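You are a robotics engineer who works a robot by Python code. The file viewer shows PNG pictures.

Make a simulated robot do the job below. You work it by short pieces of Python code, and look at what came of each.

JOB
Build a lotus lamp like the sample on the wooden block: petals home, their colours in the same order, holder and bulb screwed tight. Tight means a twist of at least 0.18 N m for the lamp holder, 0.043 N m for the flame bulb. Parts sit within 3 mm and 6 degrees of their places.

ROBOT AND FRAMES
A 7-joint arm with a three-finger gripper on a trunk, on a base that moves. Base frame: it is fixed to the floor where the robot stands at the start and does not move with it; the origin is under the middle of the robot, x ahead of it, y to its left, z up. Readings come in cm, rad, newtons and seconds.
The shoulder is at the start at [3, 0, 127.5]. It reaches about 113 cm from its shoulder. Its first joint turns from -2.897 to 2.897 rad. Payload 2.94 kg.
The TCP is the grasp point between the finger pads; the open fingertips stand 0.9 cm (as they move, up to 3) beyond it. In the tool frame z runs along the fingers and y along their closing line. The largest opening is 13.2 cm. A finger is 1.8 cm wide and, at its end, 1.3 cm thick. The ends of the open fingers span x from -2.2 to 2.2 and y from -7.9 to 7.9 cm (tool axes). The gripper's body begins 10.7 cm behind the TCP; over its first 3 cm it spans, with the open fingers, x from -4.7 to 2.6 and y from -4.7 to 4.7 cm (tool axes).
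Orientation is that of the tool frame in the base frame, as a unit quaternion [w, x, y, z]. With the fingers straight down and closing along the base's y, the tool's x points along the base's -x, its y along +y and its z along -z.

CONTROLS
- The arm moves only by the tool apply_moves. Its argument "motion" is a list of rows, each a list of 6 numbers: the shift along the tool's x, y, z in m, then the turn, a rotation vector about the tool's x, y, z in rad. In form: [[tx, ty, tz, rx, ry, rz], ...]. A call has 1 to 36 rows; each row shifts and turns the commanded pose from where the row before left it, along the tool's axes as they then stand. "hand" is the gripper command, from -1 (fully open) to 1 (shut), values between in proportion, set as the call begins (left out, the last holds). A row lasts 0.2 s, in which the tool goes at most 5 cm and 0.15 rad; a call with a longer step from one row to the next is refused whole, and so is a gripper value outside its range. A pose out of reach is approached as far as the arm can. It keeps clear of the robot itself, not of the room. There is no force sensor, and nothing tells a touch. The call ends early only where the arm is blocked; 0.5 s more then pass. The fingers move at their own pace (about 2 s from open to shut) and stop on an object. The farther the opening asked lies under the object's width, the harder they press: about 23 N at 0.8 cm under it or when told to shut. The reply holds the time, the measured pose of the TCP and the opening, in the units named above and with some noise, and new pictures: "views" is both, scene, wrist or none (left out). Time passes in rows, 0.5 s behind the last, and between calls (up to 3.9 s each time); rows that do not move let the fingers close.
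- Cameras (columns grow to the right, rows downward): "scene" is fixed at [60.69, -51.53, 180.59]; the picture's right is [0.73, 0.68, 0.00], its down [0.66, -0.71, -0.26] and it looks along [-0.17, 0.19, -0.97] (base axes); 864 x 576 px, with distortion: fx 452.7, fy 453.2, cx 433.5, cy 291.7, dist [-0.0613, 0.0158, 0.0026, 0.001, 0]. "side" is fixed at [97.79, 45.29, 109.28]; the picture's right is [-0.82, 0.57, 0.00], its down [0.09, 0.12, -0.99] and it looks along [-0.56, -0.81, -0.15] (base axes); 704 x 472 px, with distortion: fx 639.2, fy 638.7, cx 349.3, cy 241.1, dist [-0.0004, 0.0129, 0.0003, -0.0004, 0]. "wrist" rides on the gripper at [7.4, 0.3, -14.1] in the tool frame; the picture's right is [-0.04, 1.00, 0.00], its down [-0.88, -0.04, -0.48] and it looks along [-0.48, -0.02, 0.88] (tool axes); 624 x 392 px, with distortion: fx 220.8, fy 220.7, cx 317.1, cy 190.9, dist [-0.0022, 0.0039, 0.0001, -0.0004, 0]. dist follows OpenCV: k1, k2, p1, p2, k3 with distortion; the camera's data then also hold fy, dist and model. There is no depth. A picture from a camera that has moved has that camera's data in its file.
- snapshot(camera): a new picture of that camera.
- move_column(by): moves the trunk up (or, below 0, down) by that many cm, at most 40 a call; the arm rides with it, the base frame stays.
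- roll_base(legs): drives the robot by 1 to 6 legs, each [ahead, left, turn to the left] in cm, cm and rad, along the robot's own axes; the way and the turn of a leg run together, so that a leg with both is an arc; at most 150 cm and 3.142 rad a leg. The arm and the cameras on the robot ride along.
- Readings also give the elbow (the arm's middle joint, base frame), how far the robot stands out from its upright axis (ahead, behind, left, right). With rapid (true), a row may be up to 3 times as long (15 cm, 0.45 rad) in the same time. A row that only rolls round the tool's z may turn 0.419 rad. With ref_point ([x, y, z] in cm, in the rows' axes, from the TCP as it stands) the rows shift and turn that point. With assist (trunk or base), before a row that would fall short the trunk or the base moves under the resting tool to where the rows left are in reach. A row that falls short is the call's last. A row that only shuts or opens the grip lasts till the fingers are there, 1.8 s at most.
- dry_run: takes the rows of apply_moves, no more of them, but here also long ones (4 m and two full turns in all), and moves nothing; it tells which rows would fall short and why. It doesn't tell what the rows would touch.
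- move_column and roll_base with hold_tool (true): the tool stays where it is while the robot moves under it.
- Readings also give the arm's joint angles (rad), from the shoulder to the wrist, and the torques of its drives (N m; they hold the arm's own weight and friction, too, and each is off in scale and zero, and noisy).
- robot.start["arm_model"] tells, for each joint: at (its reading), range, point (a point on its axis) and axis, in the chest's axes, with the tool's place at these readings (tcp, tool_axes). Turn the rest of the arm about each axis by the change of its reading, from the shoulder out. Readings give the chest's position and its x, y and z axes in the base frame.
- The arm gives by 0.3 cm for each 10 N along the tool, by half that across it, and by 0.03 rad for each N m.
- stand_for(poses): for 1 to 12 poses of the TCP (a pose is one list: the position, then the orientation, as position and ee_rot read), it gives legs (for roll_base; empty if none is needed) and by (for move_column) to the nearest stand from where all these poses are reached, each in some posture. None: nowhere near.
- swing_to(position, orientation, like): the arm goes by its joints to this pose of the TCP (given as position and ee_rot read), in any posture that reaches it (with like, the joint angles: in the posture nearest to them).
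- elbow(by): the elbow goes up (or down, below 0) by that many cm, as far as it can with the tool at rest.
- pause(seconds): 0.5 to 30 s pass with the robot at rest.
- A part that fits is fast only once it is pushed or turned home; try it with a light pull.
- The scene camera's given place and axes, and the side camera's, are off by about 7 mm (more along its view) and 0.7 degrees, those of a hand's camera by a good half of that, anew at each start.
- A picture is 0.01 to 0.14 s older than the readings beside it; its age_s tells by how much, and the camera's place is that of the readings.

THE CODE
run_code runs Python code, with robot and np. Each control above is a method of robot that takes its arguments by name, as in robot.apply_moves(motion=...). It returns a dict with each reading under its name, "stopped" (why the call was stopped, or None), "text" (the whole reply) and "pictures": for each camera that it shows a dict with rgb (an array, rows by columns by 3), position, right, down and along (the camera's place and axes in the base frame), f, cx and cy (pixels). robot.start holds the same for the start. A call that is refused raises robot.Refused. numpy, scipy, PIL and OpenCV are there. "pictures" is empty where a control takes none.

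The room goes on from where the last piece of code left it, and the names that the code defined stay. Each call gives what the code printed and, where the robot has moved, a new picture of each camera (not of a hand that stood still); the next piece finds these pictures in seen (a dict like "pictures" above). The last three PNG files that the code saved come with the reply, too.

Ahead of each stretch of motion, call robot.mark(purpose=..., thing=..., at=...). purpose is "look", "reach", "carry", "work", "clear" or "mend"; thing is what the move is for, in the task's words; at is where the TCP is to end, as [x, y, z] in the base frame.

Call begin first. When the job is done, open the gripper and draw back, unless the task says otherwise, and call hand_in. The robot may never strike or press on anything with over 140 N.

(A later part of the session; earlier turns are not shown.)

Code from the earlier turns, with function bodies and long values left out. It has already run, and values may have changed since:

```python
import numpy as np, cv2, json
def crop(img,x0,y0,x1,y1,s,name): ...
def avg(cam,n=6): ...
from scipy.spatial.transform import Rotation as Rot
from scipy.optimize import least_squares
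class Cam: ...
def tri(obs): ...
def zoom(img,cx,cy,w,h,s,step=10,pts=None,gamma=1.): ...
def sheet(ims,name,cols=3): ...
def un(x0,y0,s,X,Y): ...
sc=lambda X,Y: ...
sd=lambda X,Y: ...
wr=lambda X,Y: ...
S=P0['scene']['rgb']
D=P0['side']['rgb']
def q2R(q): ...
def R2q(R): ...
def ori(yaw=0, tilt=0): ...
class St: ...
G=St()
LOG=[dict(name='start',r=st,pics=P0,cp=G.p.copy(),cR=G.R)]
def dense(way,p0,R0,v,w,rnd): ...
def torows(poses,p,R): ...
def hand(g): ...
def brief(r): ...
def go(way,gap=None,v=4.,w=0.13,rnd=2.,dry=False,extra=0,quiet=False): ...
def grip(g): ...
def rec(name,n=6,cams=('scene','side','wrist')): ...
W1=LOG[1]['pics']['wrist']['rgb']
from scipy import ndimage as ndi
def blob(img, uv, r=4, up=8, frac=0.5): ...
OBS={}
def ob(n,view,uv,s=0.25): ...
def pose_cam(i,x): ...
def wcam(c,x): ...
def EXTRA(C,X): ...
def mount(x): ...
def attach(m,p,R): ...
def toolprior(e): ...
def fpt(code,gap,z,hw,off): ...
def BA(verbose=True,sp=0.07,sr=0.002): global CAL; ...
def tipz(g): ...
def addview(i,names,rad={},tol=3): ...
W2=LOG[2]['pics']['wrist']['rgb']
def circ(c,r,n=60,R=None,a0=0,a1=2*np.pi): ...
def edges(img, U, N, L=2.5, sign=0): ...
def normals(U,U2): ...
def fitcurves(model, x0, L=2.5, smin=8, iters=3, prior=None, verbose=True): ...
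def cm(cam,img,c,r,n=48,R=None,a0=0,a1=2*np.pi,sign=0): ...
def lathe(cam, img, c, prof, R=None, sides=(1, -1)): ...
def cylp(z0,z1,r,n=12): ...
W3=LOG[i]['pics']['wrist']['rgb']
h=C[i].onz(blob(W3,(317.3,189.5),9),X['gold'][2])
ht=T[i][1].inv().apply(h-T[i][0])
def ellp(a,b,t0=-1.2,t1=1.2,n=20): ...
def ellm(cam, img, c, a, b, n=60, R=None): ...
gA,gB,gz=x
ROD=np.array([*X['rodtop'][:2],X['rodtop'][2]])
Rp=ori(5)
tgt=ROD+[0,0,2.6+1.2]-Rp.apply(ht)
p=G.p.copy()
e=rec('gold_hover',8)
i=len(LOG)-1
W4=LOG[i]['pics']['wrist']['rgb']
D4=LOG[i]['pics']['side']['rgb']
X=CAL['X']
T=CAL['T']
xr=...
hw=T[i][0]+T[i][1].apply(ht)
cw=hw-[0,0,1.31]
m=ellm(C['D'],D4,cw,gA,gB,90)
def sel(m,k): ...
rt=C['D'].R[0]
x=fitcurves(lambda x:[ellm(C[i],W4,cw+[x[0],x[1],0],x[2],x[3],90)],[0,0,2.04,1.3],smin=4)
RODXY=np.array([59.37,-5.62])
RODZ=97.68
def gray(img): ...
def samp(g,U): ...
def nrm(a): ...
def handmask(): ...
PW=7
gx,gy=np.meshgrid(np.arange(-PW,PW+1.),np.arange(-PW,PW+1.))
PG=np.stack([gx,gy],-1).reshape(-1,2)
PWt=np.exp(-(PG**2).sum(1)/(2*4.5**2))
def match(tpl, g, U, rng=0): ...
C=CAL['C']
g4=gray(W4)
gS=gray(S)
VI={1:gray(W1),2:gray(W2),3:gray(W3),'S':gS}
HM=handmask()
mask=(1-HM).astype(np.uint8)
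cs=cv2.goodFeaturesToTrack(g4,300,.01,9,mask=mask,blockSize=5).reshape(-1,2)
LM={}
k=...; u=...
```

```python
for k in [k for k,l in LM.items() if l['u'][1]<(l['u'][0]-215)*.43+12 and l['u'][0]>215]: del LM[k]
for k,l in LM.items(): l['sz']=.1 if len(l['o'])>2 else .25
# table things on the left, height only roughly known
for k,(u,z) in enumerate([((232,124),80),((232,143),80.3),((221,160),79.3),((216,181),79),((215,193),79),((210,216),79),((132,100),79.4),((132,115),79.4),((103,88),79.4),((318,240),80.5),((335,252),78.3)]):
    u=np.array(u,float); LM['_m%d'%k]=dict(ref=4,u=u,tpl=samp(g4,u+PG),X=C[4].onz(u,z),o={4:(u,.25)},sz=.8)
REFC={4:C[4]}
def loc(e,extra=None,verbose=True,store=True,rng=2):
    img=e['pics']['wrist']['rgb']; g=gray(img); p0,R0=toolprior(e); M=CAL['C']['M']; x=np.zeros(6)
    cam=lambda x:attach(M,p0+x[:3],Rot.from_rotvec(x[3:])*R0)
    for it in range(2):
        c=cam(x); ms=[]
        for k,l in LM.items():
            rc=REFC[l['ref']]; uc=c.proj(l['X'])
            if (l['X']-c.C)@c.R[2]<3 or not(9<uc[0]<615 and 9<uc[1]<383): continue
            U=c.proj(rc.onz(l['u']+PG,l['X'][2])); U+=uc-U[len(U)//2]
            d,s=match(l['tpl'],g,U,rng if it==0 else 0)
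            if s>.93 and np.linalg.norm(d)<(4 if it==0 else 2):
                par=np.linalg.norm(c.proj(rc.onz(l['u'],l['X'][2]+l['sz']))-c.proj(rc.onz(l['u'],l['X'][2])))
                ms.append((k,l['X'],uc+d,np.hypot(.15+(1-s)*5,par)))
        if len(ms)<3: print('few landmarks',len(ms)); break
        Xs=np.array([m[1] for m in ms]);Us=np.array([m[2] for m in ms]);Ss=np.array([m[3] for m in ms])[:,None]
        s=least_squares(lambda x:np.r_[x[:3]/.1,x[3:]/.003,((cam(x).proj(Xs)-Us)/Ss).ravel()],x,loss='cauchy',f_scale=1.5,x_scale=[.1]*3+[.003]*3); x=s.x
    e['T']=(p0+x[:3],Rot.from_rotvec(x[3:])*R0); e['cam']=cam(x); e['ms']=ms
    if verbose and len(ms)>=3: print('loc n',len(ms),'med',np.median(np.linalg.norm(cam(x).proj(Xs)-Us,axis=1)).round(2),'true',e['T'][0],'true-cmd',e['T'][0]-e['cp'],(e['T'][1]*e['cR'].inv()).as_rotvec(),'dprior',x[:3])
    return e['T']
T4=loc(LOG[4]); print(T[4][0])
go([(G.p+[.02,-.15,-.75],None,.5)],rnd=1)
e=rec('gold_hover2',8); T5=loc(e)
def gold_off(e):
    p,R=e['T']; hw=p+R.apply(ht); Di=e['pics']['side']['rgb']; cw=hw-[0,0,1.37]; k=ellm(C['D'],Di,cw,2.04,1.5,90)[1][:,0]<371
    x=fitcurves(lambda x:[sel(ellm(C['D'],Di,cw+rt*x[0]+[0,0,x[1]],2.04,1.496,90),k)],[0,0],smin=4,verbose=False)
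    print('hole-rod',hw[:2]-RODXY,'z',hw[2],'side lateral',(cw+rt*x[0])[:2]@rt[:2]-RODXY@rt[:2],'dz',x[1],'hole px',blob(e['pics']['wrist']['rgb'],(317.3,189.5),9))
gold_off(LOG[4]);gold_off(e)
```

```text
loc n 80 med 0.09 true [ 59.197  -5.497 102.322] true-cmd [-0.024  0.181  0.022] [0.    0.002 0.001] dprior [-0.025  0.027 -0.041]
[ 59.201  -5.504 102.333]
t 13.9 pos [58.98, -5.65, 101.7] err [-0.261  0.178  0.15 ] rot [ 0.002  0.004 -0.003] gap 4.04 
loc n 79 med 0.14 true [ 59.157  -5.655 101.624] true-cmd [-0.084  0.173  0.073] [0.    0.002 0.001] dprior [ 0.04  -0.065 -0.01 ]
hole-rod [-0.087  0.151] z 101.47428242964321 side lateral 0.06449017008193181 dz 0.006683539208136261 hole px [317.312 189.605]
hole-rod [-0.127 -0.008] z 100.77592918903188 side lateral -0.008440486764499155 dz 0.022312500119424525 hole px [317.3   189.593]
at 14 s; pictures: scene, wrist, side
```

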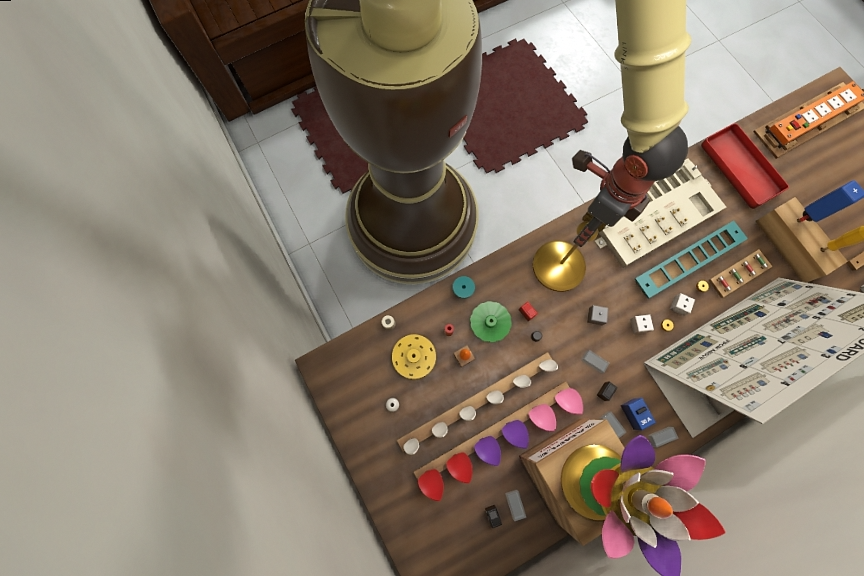

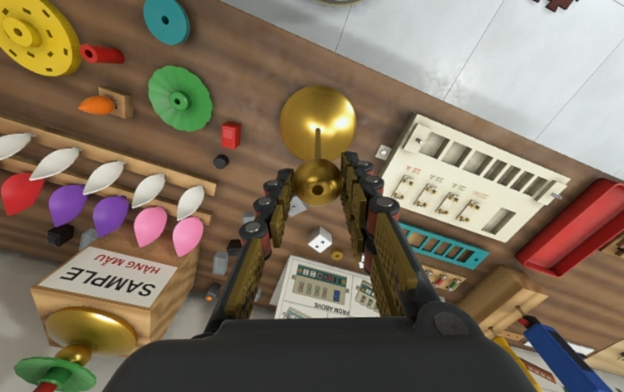

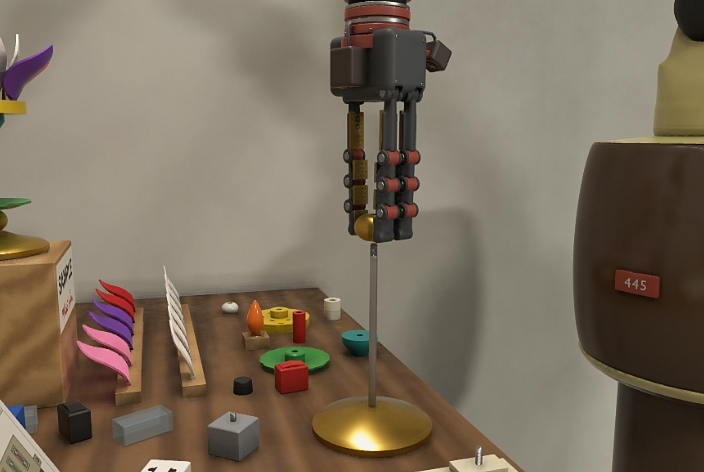

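```python
go([(G.p+[.04,0,-1.3],None,.4)],rnd=1)
e=rec('gold_in',6); loc(e); gold_off(e); print(G.last['joint torques'],LOG[-2]['r']['joint torques'])
sheet([zoom(e['pics']['wrist']['rgb'],317,165,100,100,7),zoom(e['pics']['side']['rgb'],375,240,70,70,10)],'a.png')
```

```text
t 15.2 pos [59.21, -5.6, 100.43] err [-0.071  0.228  0.18 ] rot [ 0.002  0.004 -0.003] gap 4.04 
loc n 75 med 0.14 true [ 59.225  -5.708 100.387] true-cmd [-0.056  0.12   0.137] [0.001 0.002 0.001] dprior [ 0.013 -0.1    0.002]
hole-rod [-0.06 -0.06] z 99.53955076822929 side lateral -0.09243375397512921 dz 0.013732885406904503 hole px [317.217 189.42 ]
[-1.53, -28.85, -18.18, -8.68, -0.27, 0.28, 0.35] [-0.57, -28.68, -17.54, -9.21, -0.12, 0.13, 0.3]
at 15 s; pictures: scene, wrist, side, a.png
```

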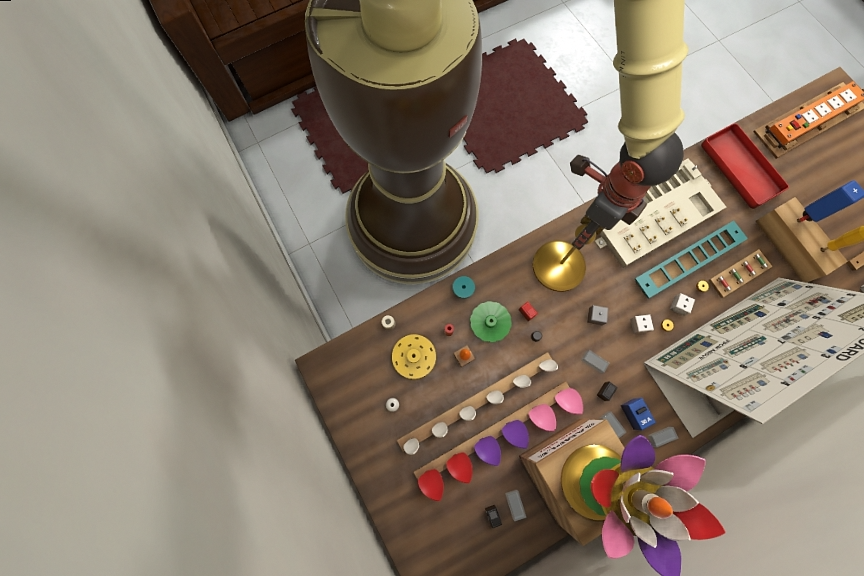

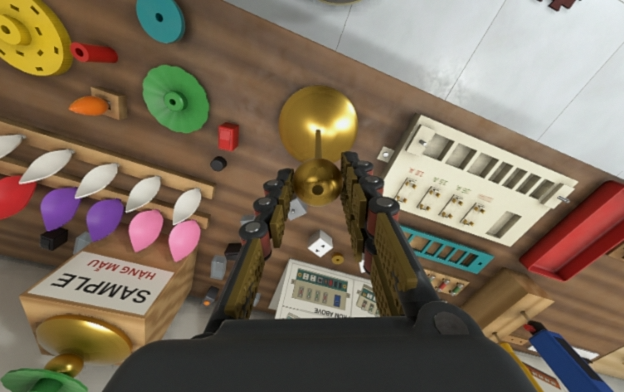

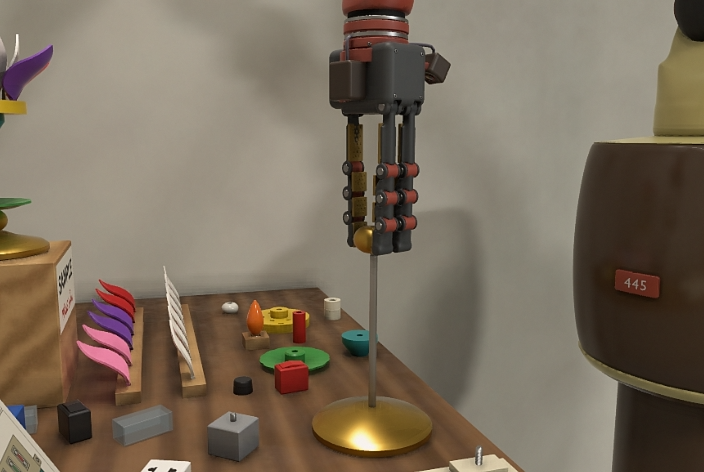

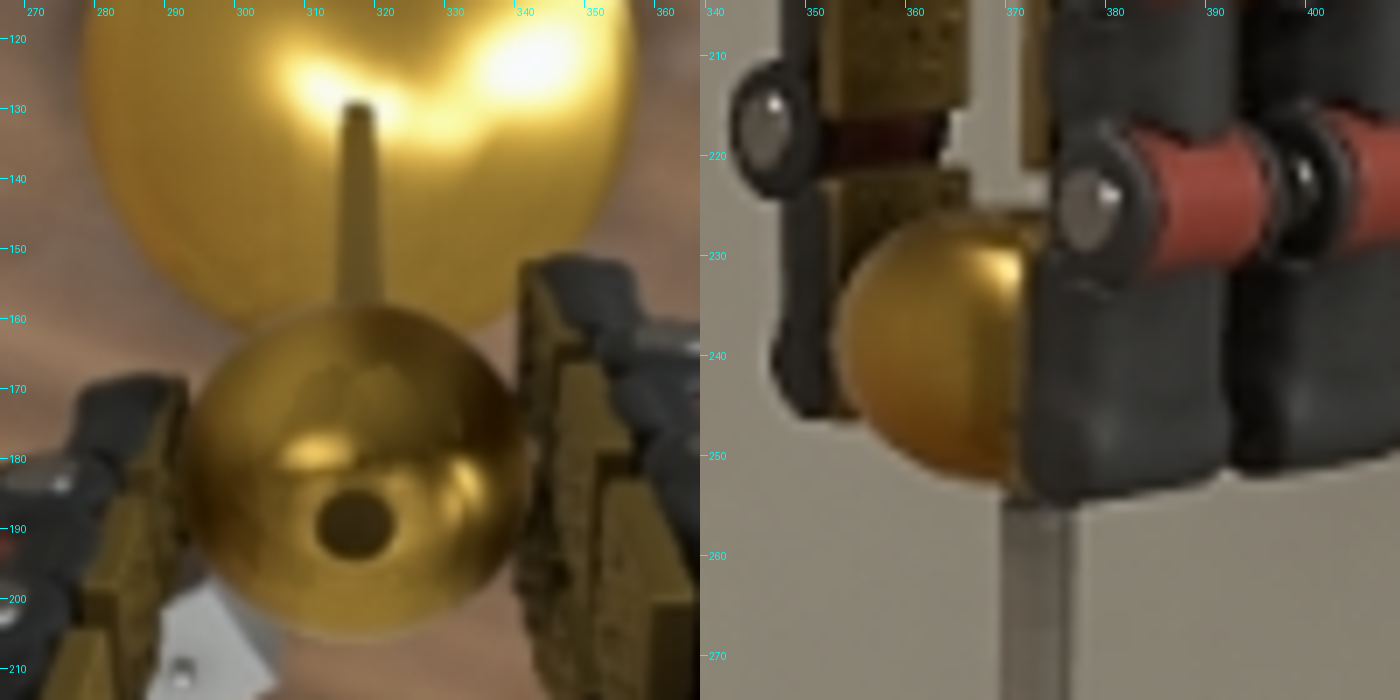

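```python
p=G.p+[0,.05,0]
go([(p+[0,0,-2],None,.8),([p[0],p[1],87.6],None,1.6)],rnd=1.5)
e=rec('gold_low',6); loc(e); print(G.last['joint torques'])
def rodpos(e,z0=88,z1=96):
    return fitcurves(lambda x:[lathe(C['D'],e['pics']['side']['rgb'],np.r_[RODXY,0]+rt*x[0],cylp(z0,z1,.389,20))],[0],L=2,smin=4)
rodpos(e,80.5,83.5);rodpos(LOG[0],80.5,83.5)
sheet([zoom(e['pics']['wrist']['rgb'],317,200,200,200,3.5),zoom(e['pics']['side']['rgb'],375,320,100,200,3.5)],'a.png')
```

```text
t 17.8 pos [59.17, -5.65, 87.79] err [-0.111  0.128  0.19 ] rot [ 0.002  0.002 -0.003] gap 4.04 
loc n 42 med 0.37 true [59.197 -5.697 87.693] true-cmd [-0.084  0.08   0.093] [-0.001 -0.     0.001] dprior [-0.011 -0.053 -0.05 ]
[0.3, -30.31, -17.19, -6.62, -0.34, 0.65, 0.36]
fit [0.009] n 39 med px 0.24778402783890288
fit [-0.012] n 38 med px 0.2500055156967105
at 18 s; pictures: scene, wrist, side, a.png
```

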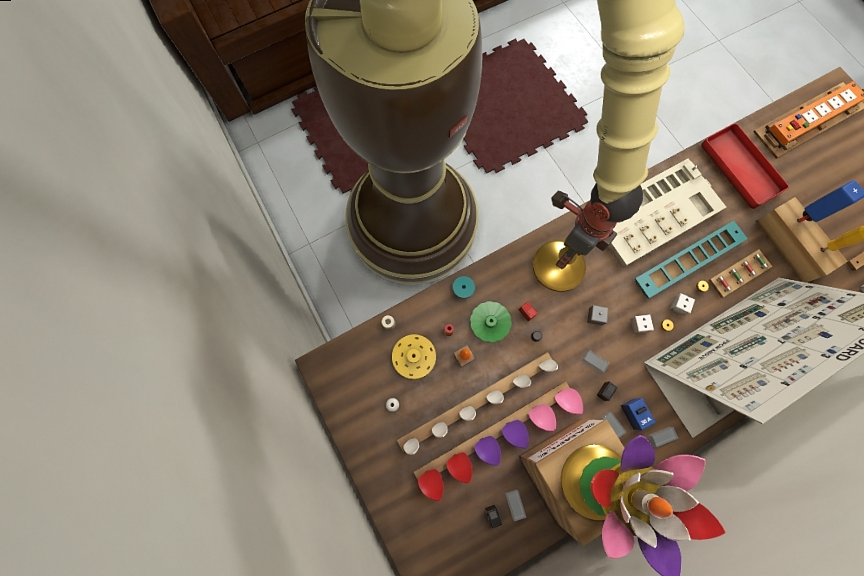

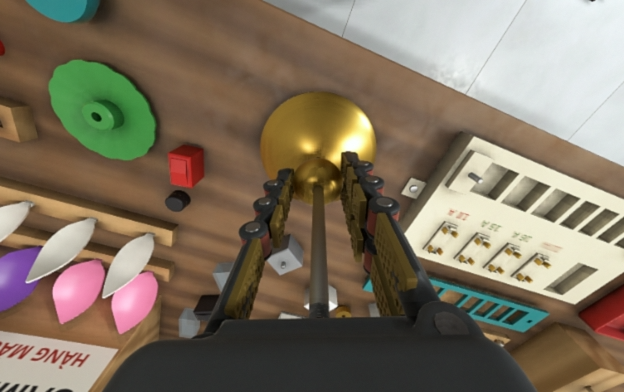

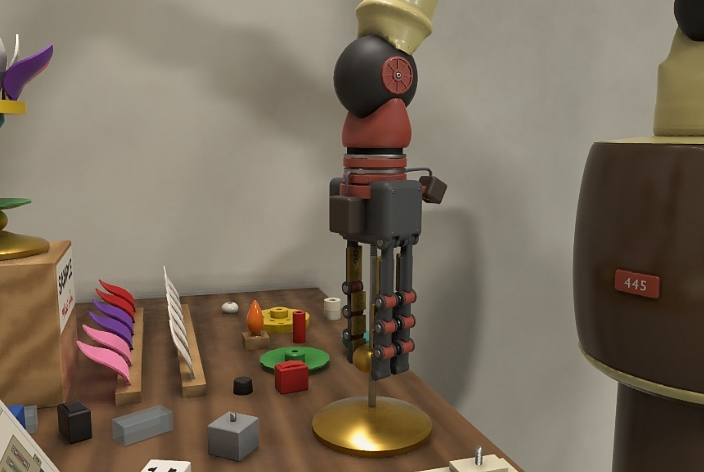

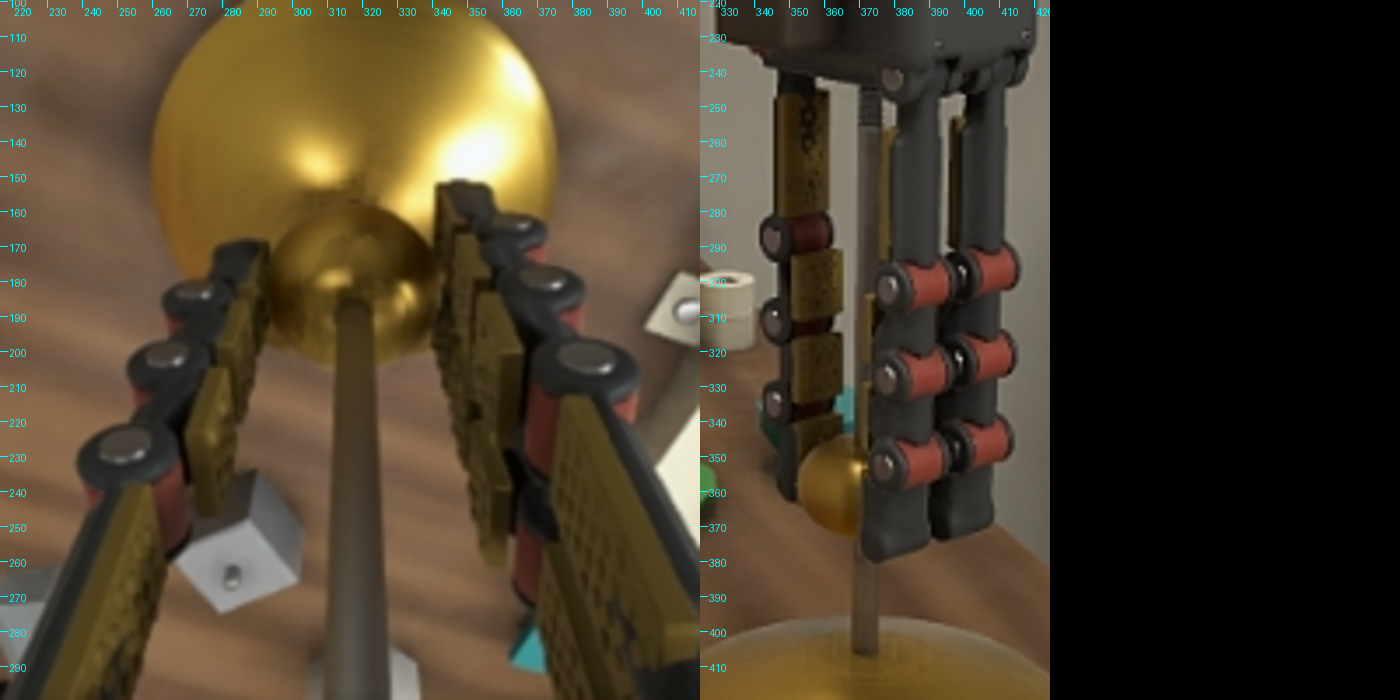

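```python
robot.mark(purpose='clear',thing='gold bead',at=[G.p[0],G.p[1],102.5])
grip(4.7)
g=X['green']; p=G.p.copy()
robot.mark(purpose='reach',thing='green leaf',at=[g[0],g[1],81.2])
go([([p[0],p[1],104],None),([p[0]-1,p[1]-9,103],None),([g[0],g[1],91],None),([g[0],g[1],85],None,3)])
e=rec('green_pre',8); loc(e)
sheet([zoom(e['pics']['wrist']['rgb'],317,165,140,140,5),zoom(e['pics']['side']['rgb'],335,360,175,175,4)],'a.png')
```

```text
t 18.6 pos [59.19, -5.71, 87.76] err [-0.091  0.068  0.16 ] rot [ 0.002  0.004 -0.003] gap 4.72 
t 22.9 pos [56.16, -27.23, 85.19] err [-0.117  0.105  0.19 ] rot [ 0.002  0.004 -0.003] gap 4.72 
loc n 16 med 0.14 true [ 56.123 -27.237  85.051] true-cmd [-0.154  0.098  0.051] [0.002 0.001 0.001] dprior [-0.121 -0.066 -0.067]
at 23 s; pictures: scene, wrist, side, a.png
```

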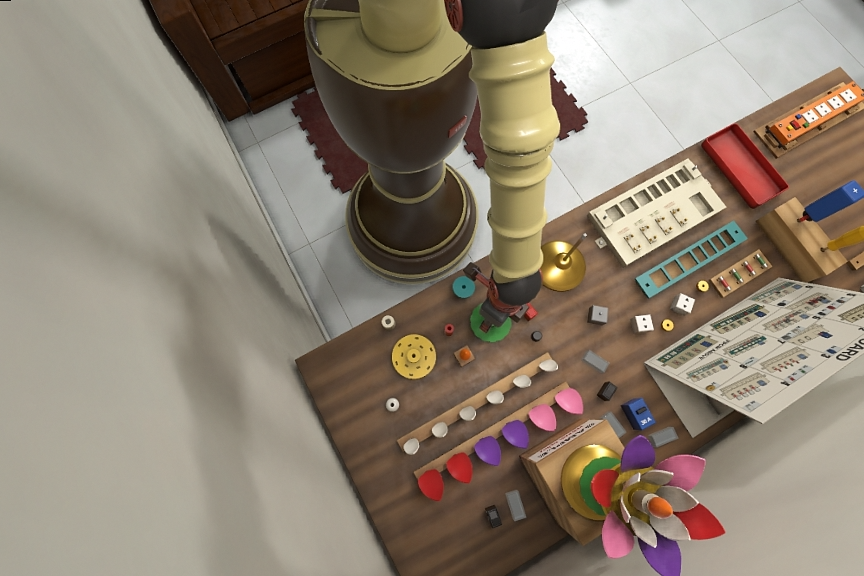

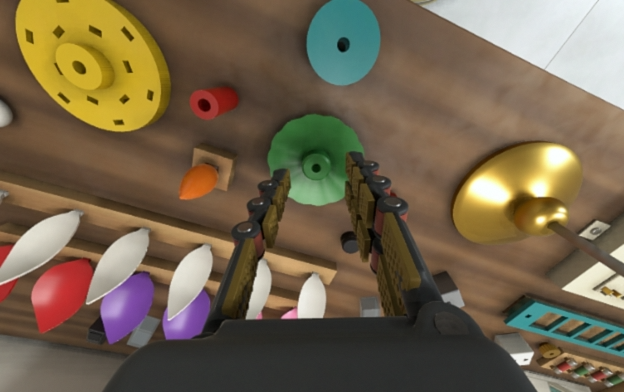

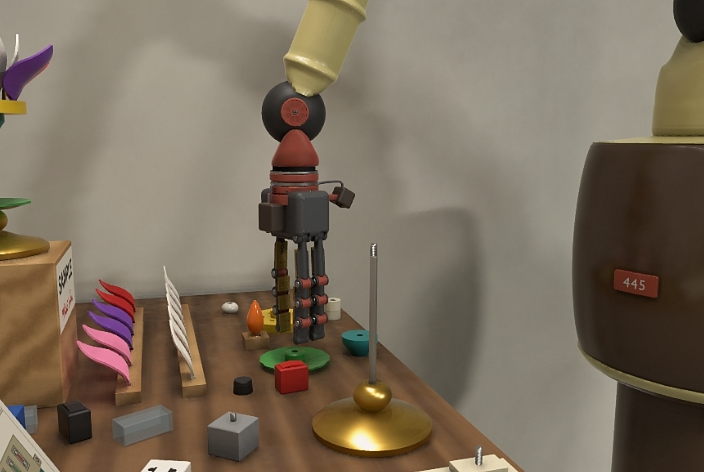

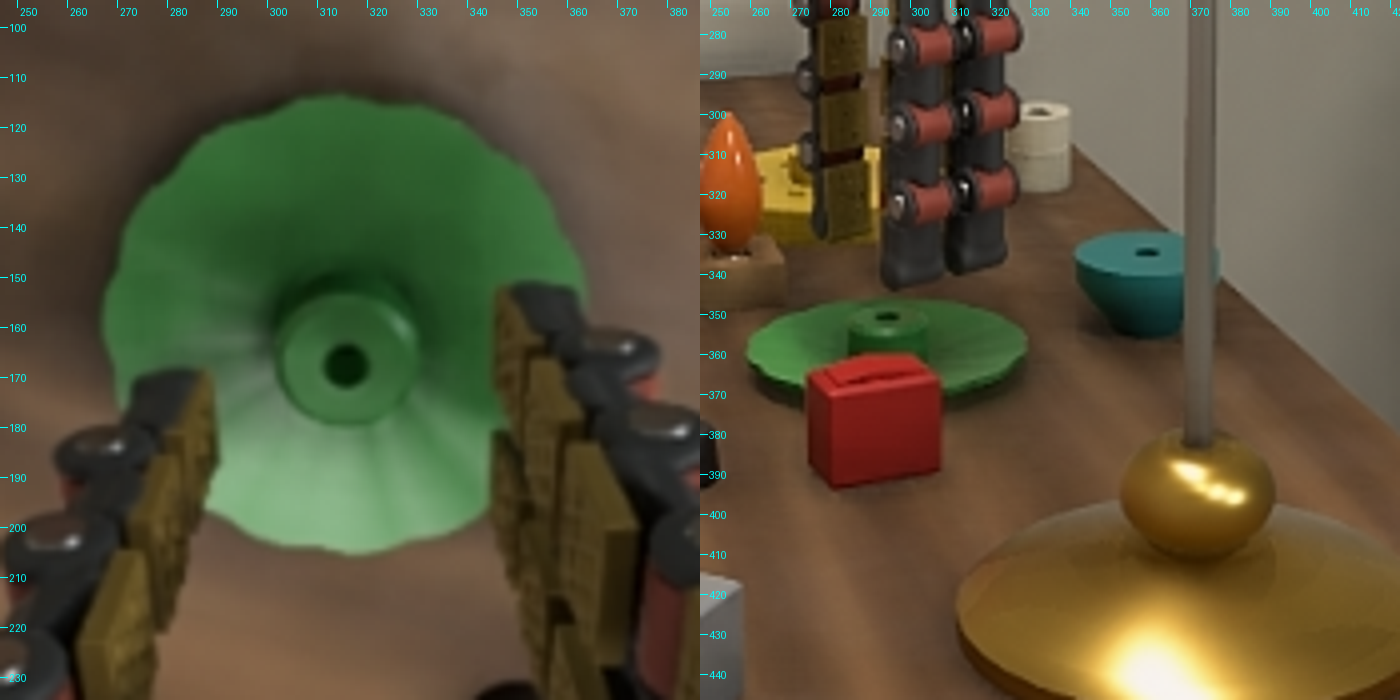

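```python
i=len(LOG)-1; Wg=LOG[i]['pics']['wrist']['rgb']
addview(i,['teal','green','red','yellow']+['sl%d'%k for k in (0,1,2,3,5,6,7,8,10,11)],tol=5); BA(False)
C=CAL['C'];X=CAL['X'];T=CAL['T'];M=C['M']
print(T[i][0]-LOG[i]['cp'],X['green'],X['rodtop'],CAL['x'][12:18])
g=X['green']
x=fitcurves(lambda x:[cm(C[i],Wg,[g[0],g[1],x[0]],x[1],80),cm(C[4],W4,[g[0],g[1],x[0]],x[1],80),cm(C[1],W1,[g[0],g[1],x[0]],x[1],80),cm(C['S'],S,[g[0],g[1],x[0]],x[1],80)],[78.8,4.8])
pts=lambda c:[c.proj(circ([g[0],g[1],z],r,40)) for z,r in[(x[0],x[1]),(g[2]-.1,1.4),(78.1,1.4)]]
sheet([zoom(W3,205,230,110,90,6,pts=pts(C[3]),gamma=.7),zoom(W1,319,103,66,54,10,pts=pts(C[1]),gamma=.7),zoom(D,294,358,82,67,8,pts=pts(C['D']),gamma=.7),zoom(LOG[7]['pics']['wrist']['rgb'],103,110,130,106,5,pts=pts(LOG[7]['cam']),gamma=.7)],'a.png',2)
```

```text
teal [342.363  42.318] [0.506 1.944] True
green [315.287 166.282] [0.6   1.265] True
red [203.54  102.666] [0.398 2.049] True
yellow [78.959 64.902] [0.13  2.243] True
sl0 [127.024  31.497] [0.092 2.066] True
sl1 [149.613  93.056] [0.213 1.847] True
sl2 [118.393 120.075] [0.06  1.859] True
sl3 [63.455 95.417] [-0.107  2.056] True
sl6 [94.906 28.615] [0.126 2.096] True
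sl7 [127.118  64.267] [0.266 2.135] True
sl8 [123.903  96.733] [0.129 2.165] True
sl10 [59.879 66.236] [-2.108  2.257] True
sl11 [58.574 29.541] [-0.264  2.11 ] True
[-0.115  0.126  0.067] [ 56.303 -27.306  79.625] [59.339 -5.623 97.695] [ 0.498  0.008 -0.056  0.002  0.    -0.008]
fit [78.675  4.758] n 305 med px 0.24849490755442277
at 23 s; pictures: a.png
```

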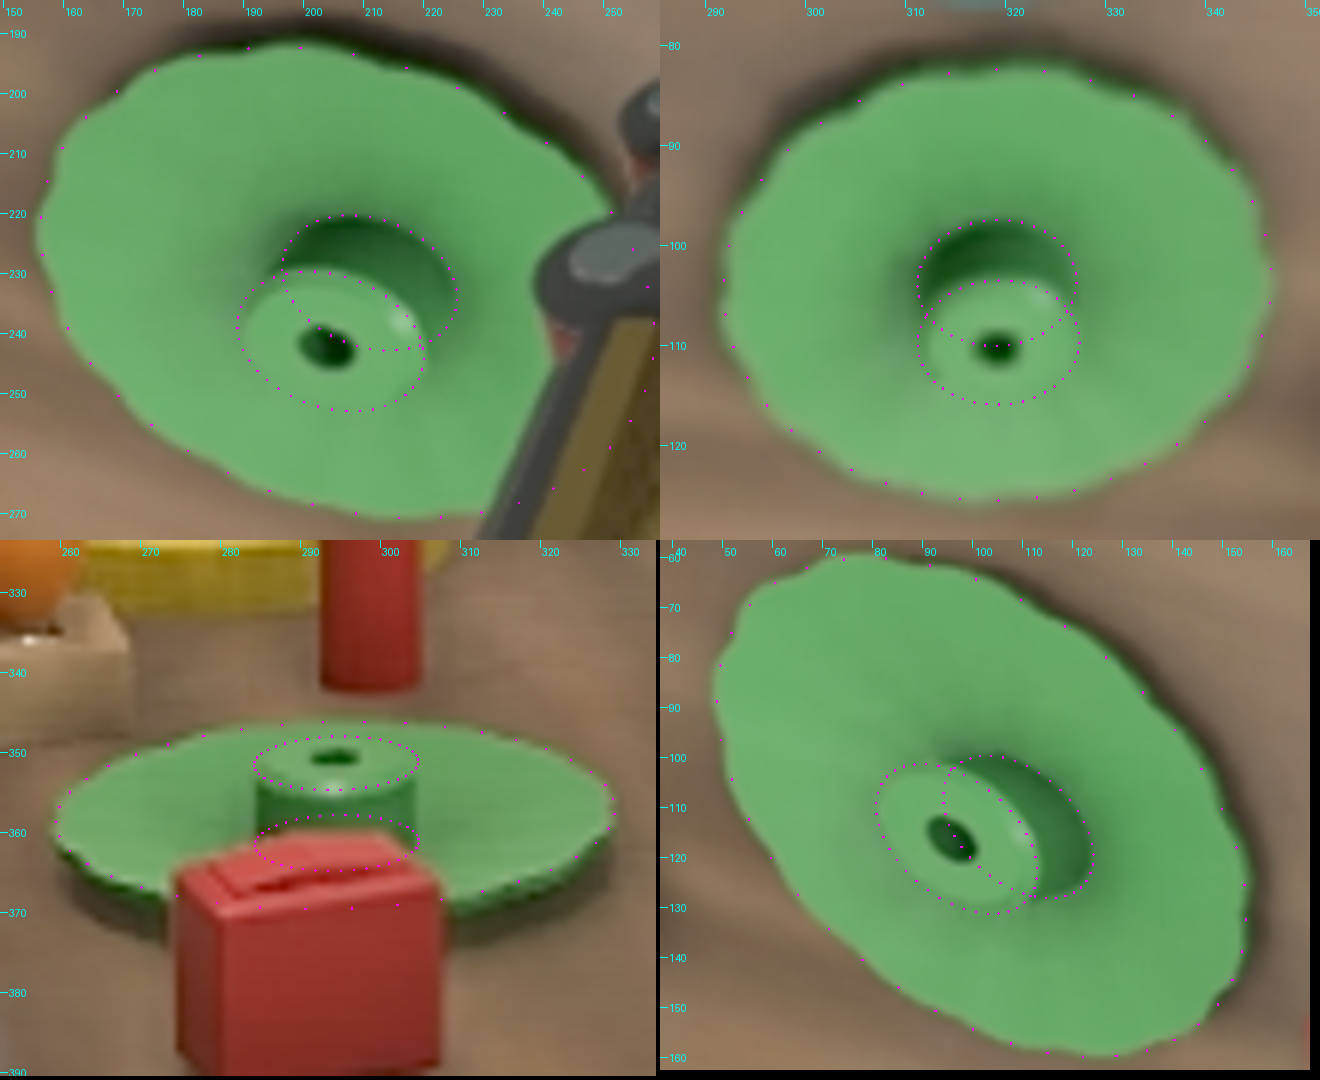

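```python
del OBS['sl10'][i]
OFF=np.array([-.11,.11,.08])
robot.mark(purpose='reach',thing='green leaf',at=[g[0],g[1],81.6])
go([(np.r_[g[:2],81.6]-OFF,None,1.2)],gap=3.7)
grip(1.9)
def held(name,others,r_px=9):
    e=rec(name+'_grip',8); i=len(LOG)-1
    import io,contextlib
    with contextlib.redirect_stdout(io.StringIO()): addview(i,others,tol=6)
    BA(False); T=CAL['T'][i]; c=CAL['C'][i]; Xn=CAL['X'][name]; img=e['pics']['wrist']['rgb']
    u=blob(img,c.proj(Xn),r_px); h=c.onz(u,Xn[2]); ht=T[1].inv().apply(h-T[0])
    print('true-cmd',T[0]-e['cp'],(T[1]*e['cR'].inv()).as_rotvec(),'moved',h-Xn,'hole px',u,'in tool',ht)
    sheet([zoom(img,317,180,140,140,5),zoom(e['pics']['side']['rgb'],*CAL['C']['D'].proj(Xn+[0,0,1]),87,87,8)],'a.png')
    return ht,u,T[1].inv().apply([0,0,1])
SL=['sl%d'%k for k in (0,1,2,3,5,6,7,8)]
ht,hu,ax=held('green',['teal','red','yellow']+SL)
```

```text
t 24.3 pos [56.43, -27.24, 81.61] err [0.017 0.176 0.09 ] rot [-0.     0.004 -0.003] gap 3.71 
t 25.3 pos [56.25, -27.32, 81.54] err [-0.163  0.096  0.02 ] rot [ 0.    -0.002 -0.003] gap 2.69 
true-cmd [-0.146  0.131  0.064] [ 0.    -0.001  0.002] moved [-0.066  0.103  0.   ] hole px [318.098 182.111] in tool [0.016 0.104 1.977]
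at 25 s; pictures: scene, wrist, side, a.png
```

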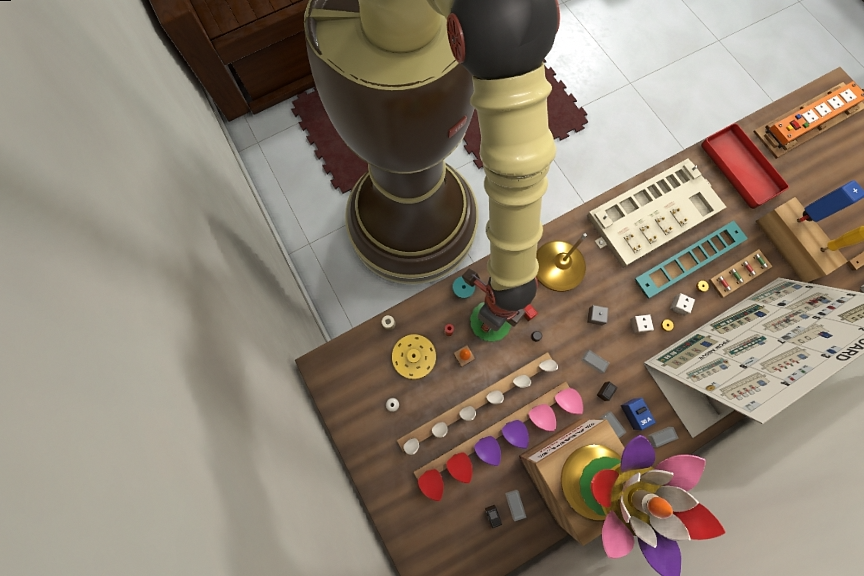

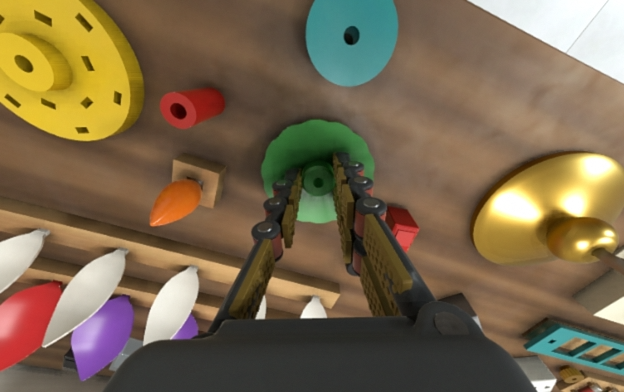

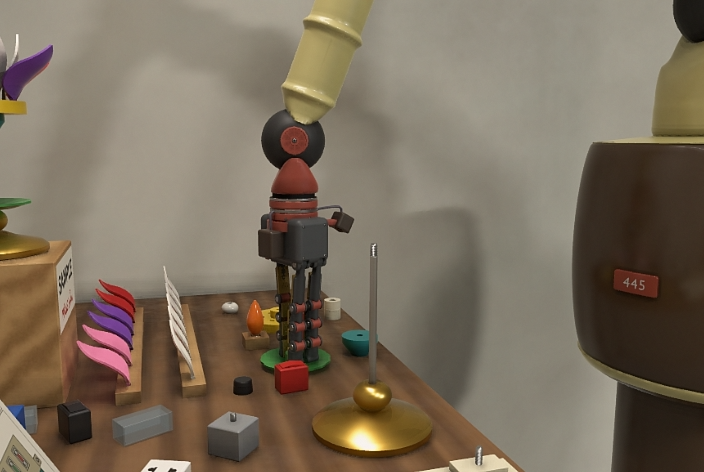

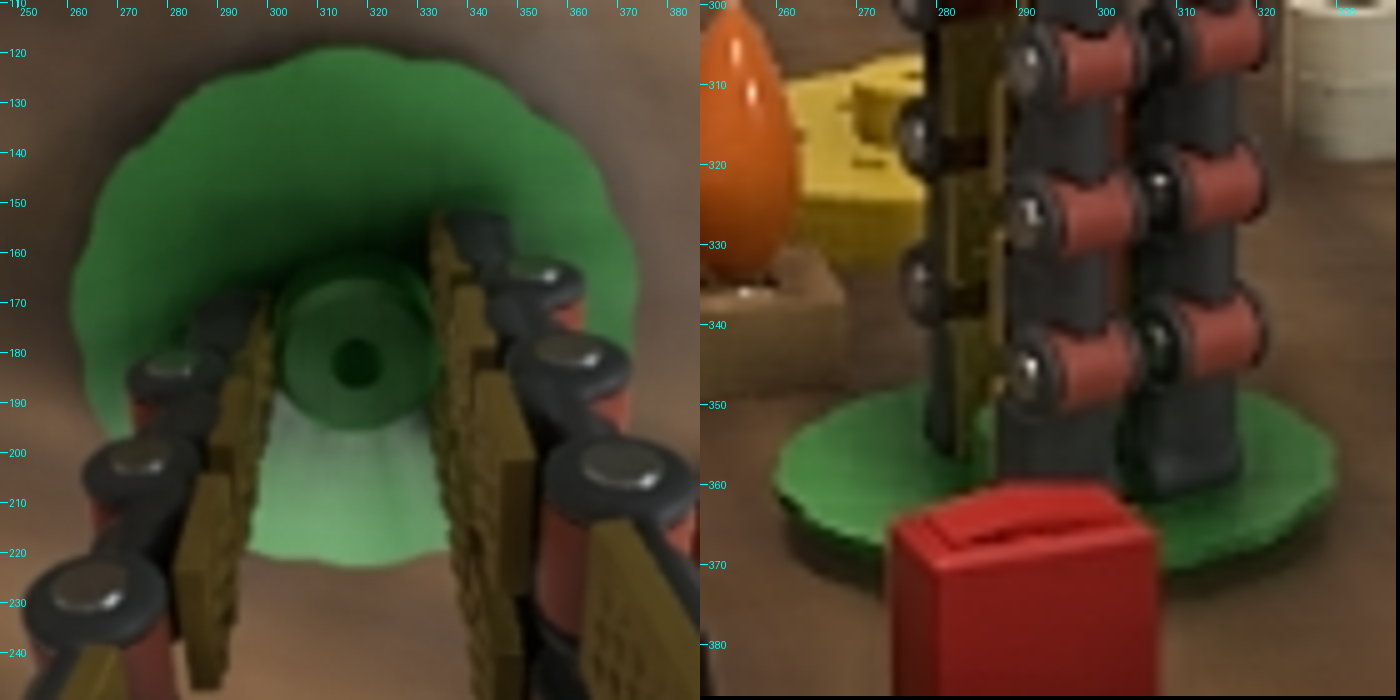

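```python
OFFR=np.array([-.06,.15,.08]); AIM=np.array([-.04,-.02])
def to_rod(ht,H,R,thing,zend,gapz=.5,clear=3.):
    tgt=np.r_[RODXY+AIM,RODZ+H+gapz]-R.apply(ht)-OFFR; p=G.p.copy()
    robot.mark(purpose='carry',thing=thing,at=[tgt[0],tgt[1],zend])
    d=tgt[:2]-p[:2]; L=np.linalg.norm(d); zt=tgt[2]+clear
    go([([p[0],p[1],p[2]+8],None),(np.r_[tgt[:2]-d/L*min(11,L*.7),zt],R),([tgt[0],tgt[1],zt],None),(tgt,None,1.2)])
def off_rod(name,ht,hu,H,r_px=9):
    e=rec(name,8); p,R=loc(e); img=e['pics']['wrist']['rgb']; u=blob(img,hu,r_px)
    hw=p+R.apply(ht); h2=e['cam'].onz(u,hw[2]); print('hole px shift',u-hu,'hole-rod',h2[:2]-RODXY,'bottom above rod',hw[2]-H-RODZ,G.last['joint torques'])
    e['hw']=h2; return e
to_rod(ht,1.92,ori(5),'green leaf',87.6)
e=off_rod('green_hover',ht,hu,1.92)
hw=e['hw']; pts=[CAL['C']['D'].proj(circ(hw+[0,0,z],r,60)) for z,r in[(-.95,4.76),(-1.92,1.2),(-.1,1.36)]]
sheet([zoom(e['pics']['wrist']['rgb'],317,170,140,140,5),zoom(e['pics']['side']['rgb'],374,230,116,116,6,pts=pts)],'a.png')
```

```text
t 29.4 pos [59.16, -5.91, 102.25] err [-0.255 -0.018  0.253] rot [-0.     0.002 -0.001] gap 2.69 
loc n 79 med 0.12 true [ 59.302  -5.811 102.096] true-cmd [-0.113  0.082  0.099] [-0.001  0.002  0.   ] dprior [ 0.095  0.037 -0.07 ]
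hole px shift [0.227 0.281] hole-rod [-0.074 -0.07 ] bottom above rod 0.5188134510613196 [-0.56, -27.42, -18.87, -9.62, -0.07, 0.21, 0.36]
at 29 s; pictures: scene, wrist, side, a.png
```

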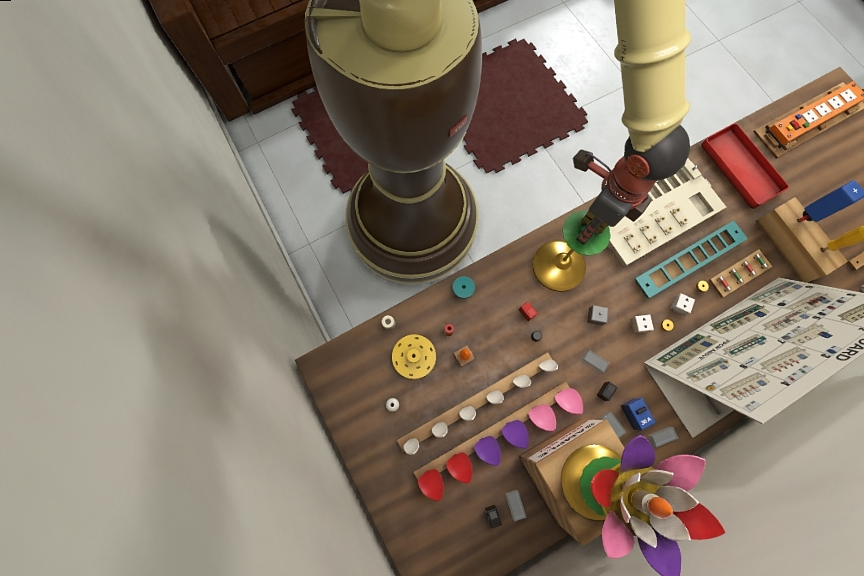

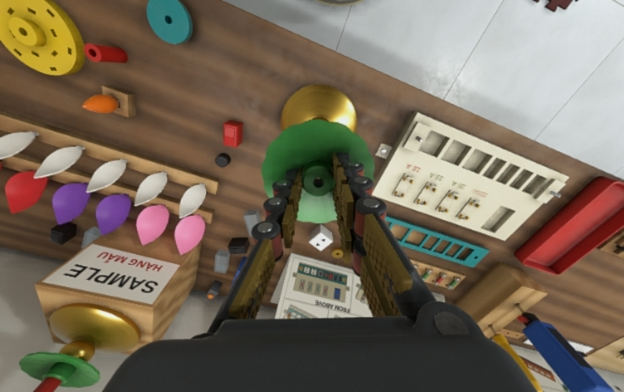

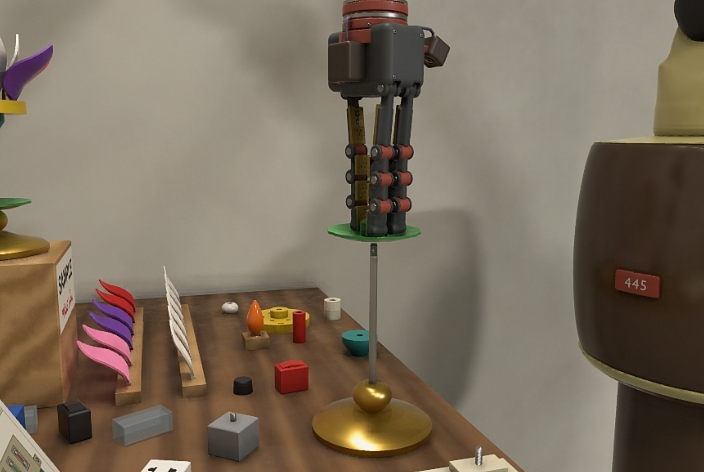

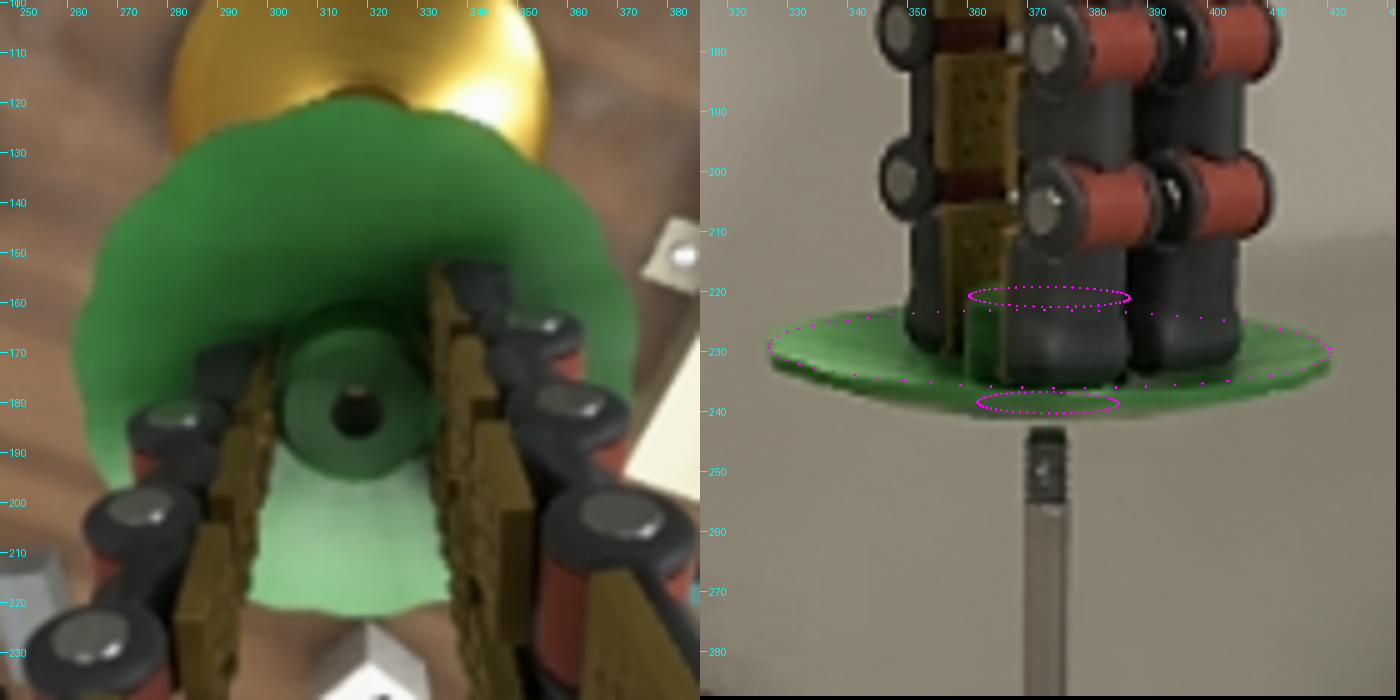

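```python
def enter(d,depth=1.5):
    p=G.p+np.r_[d,0]; go([(p+[0,0,-.2],None,.3),(p+[0,0,-depth],None,.4)],rnd=1)
enter([.04,.06])
e=off_rod('green_in',ht,hu,1.92)
sheet([zoom(e['pics']['wrist']['rgb'],317,170,140,140,5),zoom(e['pics']['side']['rgb'],374,240,116,116,6)],'a.png')
```

```text
t 30.7 pos [59.28, -5.62, 100.66] err [-0.175  0.212  0.163] rot [-0.002 -0.002 -0.003] gap 2.69 
loc n 76 med 0.13 true [ 59.39   -5.722 100.603] true-cmd [-0.065  0.11   0.106] [-0.     0.002  0.   ] dprior [ 0.051 -0.114 -0.056]
hole px shift [0.073 1.403] hole-rod [0.117 0.013] bottom above rod -0.9735184950776841 [0.38, -27.69, -17.56, -8.39, -0.43, 0.7, 0.29]
at 31 s; pictures: scene, wrist, side, a.png
```

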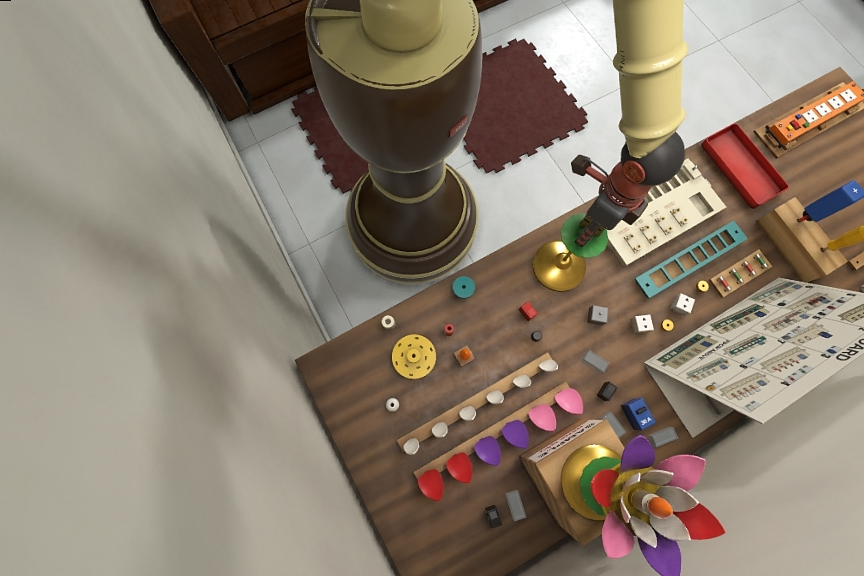

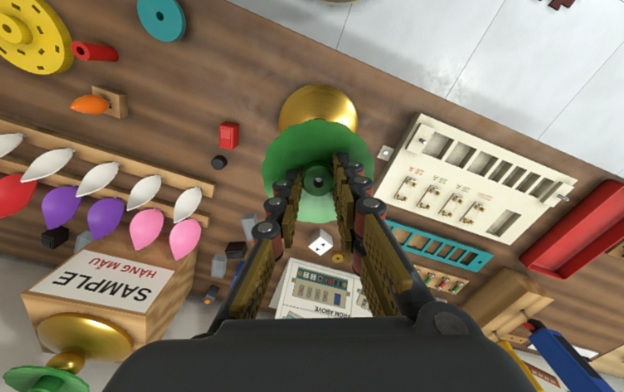

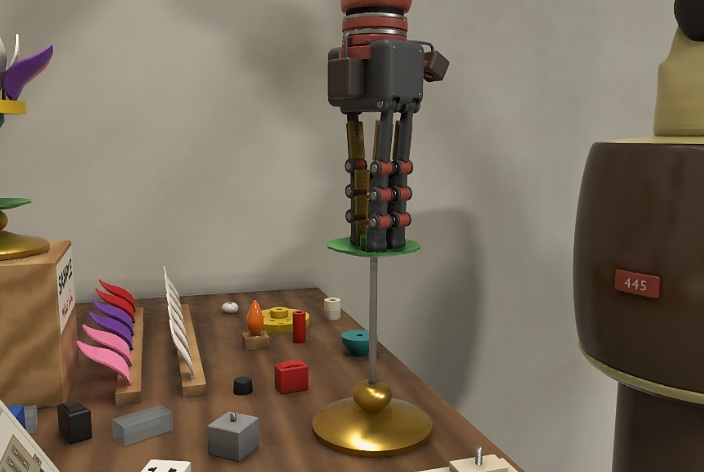

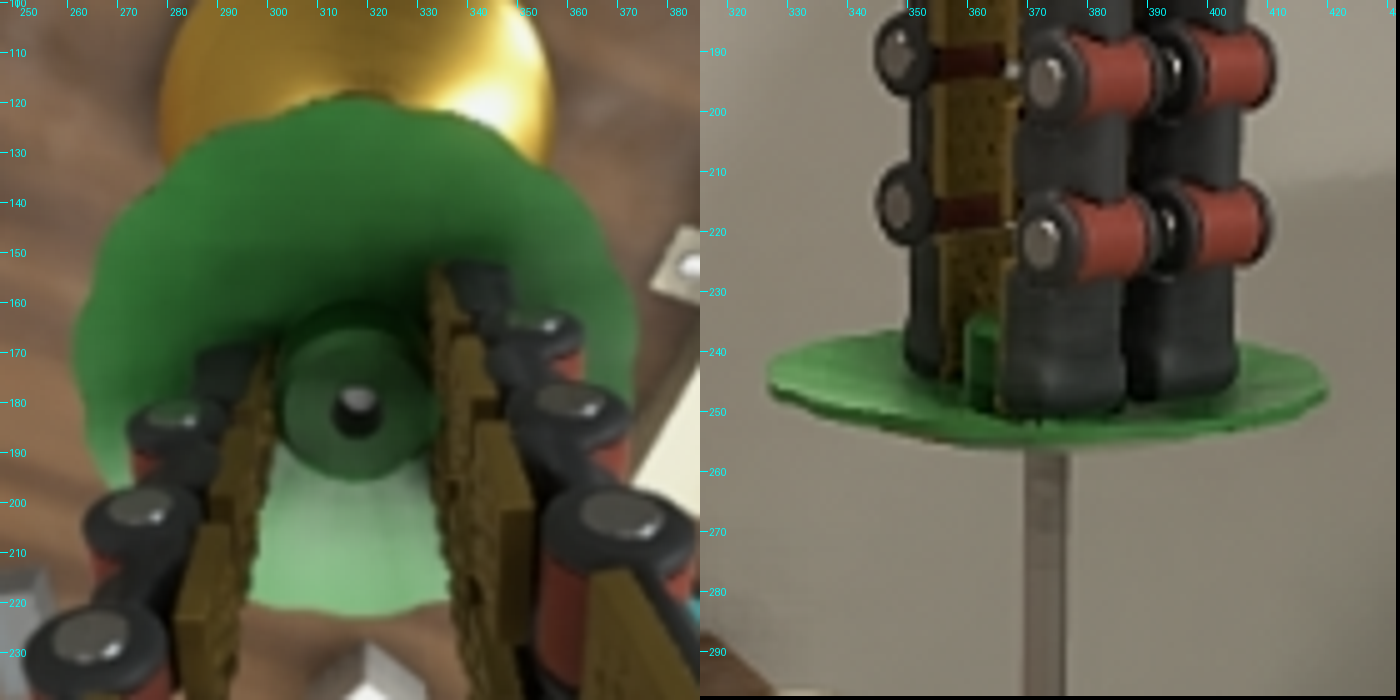

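```python
p=G.p.copy()
go([(p+[0,0,-1.5],None,.8),([p[0],p[1],87.45],None,2.)],rnd=1.5)
e=rec('green_low',4); loc(e)
robot.mark(purpose='clear',thing='green leaf',at=[p[0],p[1],103])
grip(3.4)
def to_part(g,z,R,thing,zend,gap=None,ztop=104):
    p=G.p.copy(); robot.mark(purpose='reach',thing=thing,at=[g[0],g[1],zend]); d=g[:2]-p[:2]; d/=np.linalg.norm(d)
    go([([p[0],p[1],ztop],None),(np.r_[p[:2]+d*9,ztop-.5],None),(np.r_[g[:2],z+6]-OFF,R),(np.r_[g[:2],z]-OFF,None,3)],gap=gap)
OFF=np.array([-.13,.12,.07])
g=CAL['X']['red']; to_part(g,86.5,ori(5),'red tube',83)
e=rec('red_pre',6); loc(e); print(e['cam'].onz(blob(e['pics']['wrist']['rgb'],e['cam'].proj(g),8),g[2]),g)
```

```text
t 33.1 pos [59.46, -5.76, 87.53] err [0.005 0.072 0.08 ] rot [ 0.     0.    -0.003] gap 2.69 
loc n 40 med 0.35 true [59.38  -5.731 87.56 ] true-cmd [-0.075  0.101  0.11 ] [-0.002 -0.     0.   ] dprior [-0.097 -0.061 -0.033]
t 34.2 pos [59.48, -5.75, 87.48] err [0.025 0.082 0.03 ] rot [-0.     0.002 -0.003] gap 3.41 
t 38.9 pos [50.85, -35.5, 86.73] err [-0.065  0.209  0.3  ] rot [-0.     0.002 -0.003] gap 3.41 
loc n 13 med 0.18 true [ 50.844 -35.571  86.65 ] true-cmd [-0.071  0.138  0.22 ] [0.001 0.003 0.002] dprior [-0.052 -0.019 -0.003]
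[ 50.695 -35.641  82.308] [ 50.785 -35.589  82.308]
at 39 s; pictures: scene, wrist, side
```

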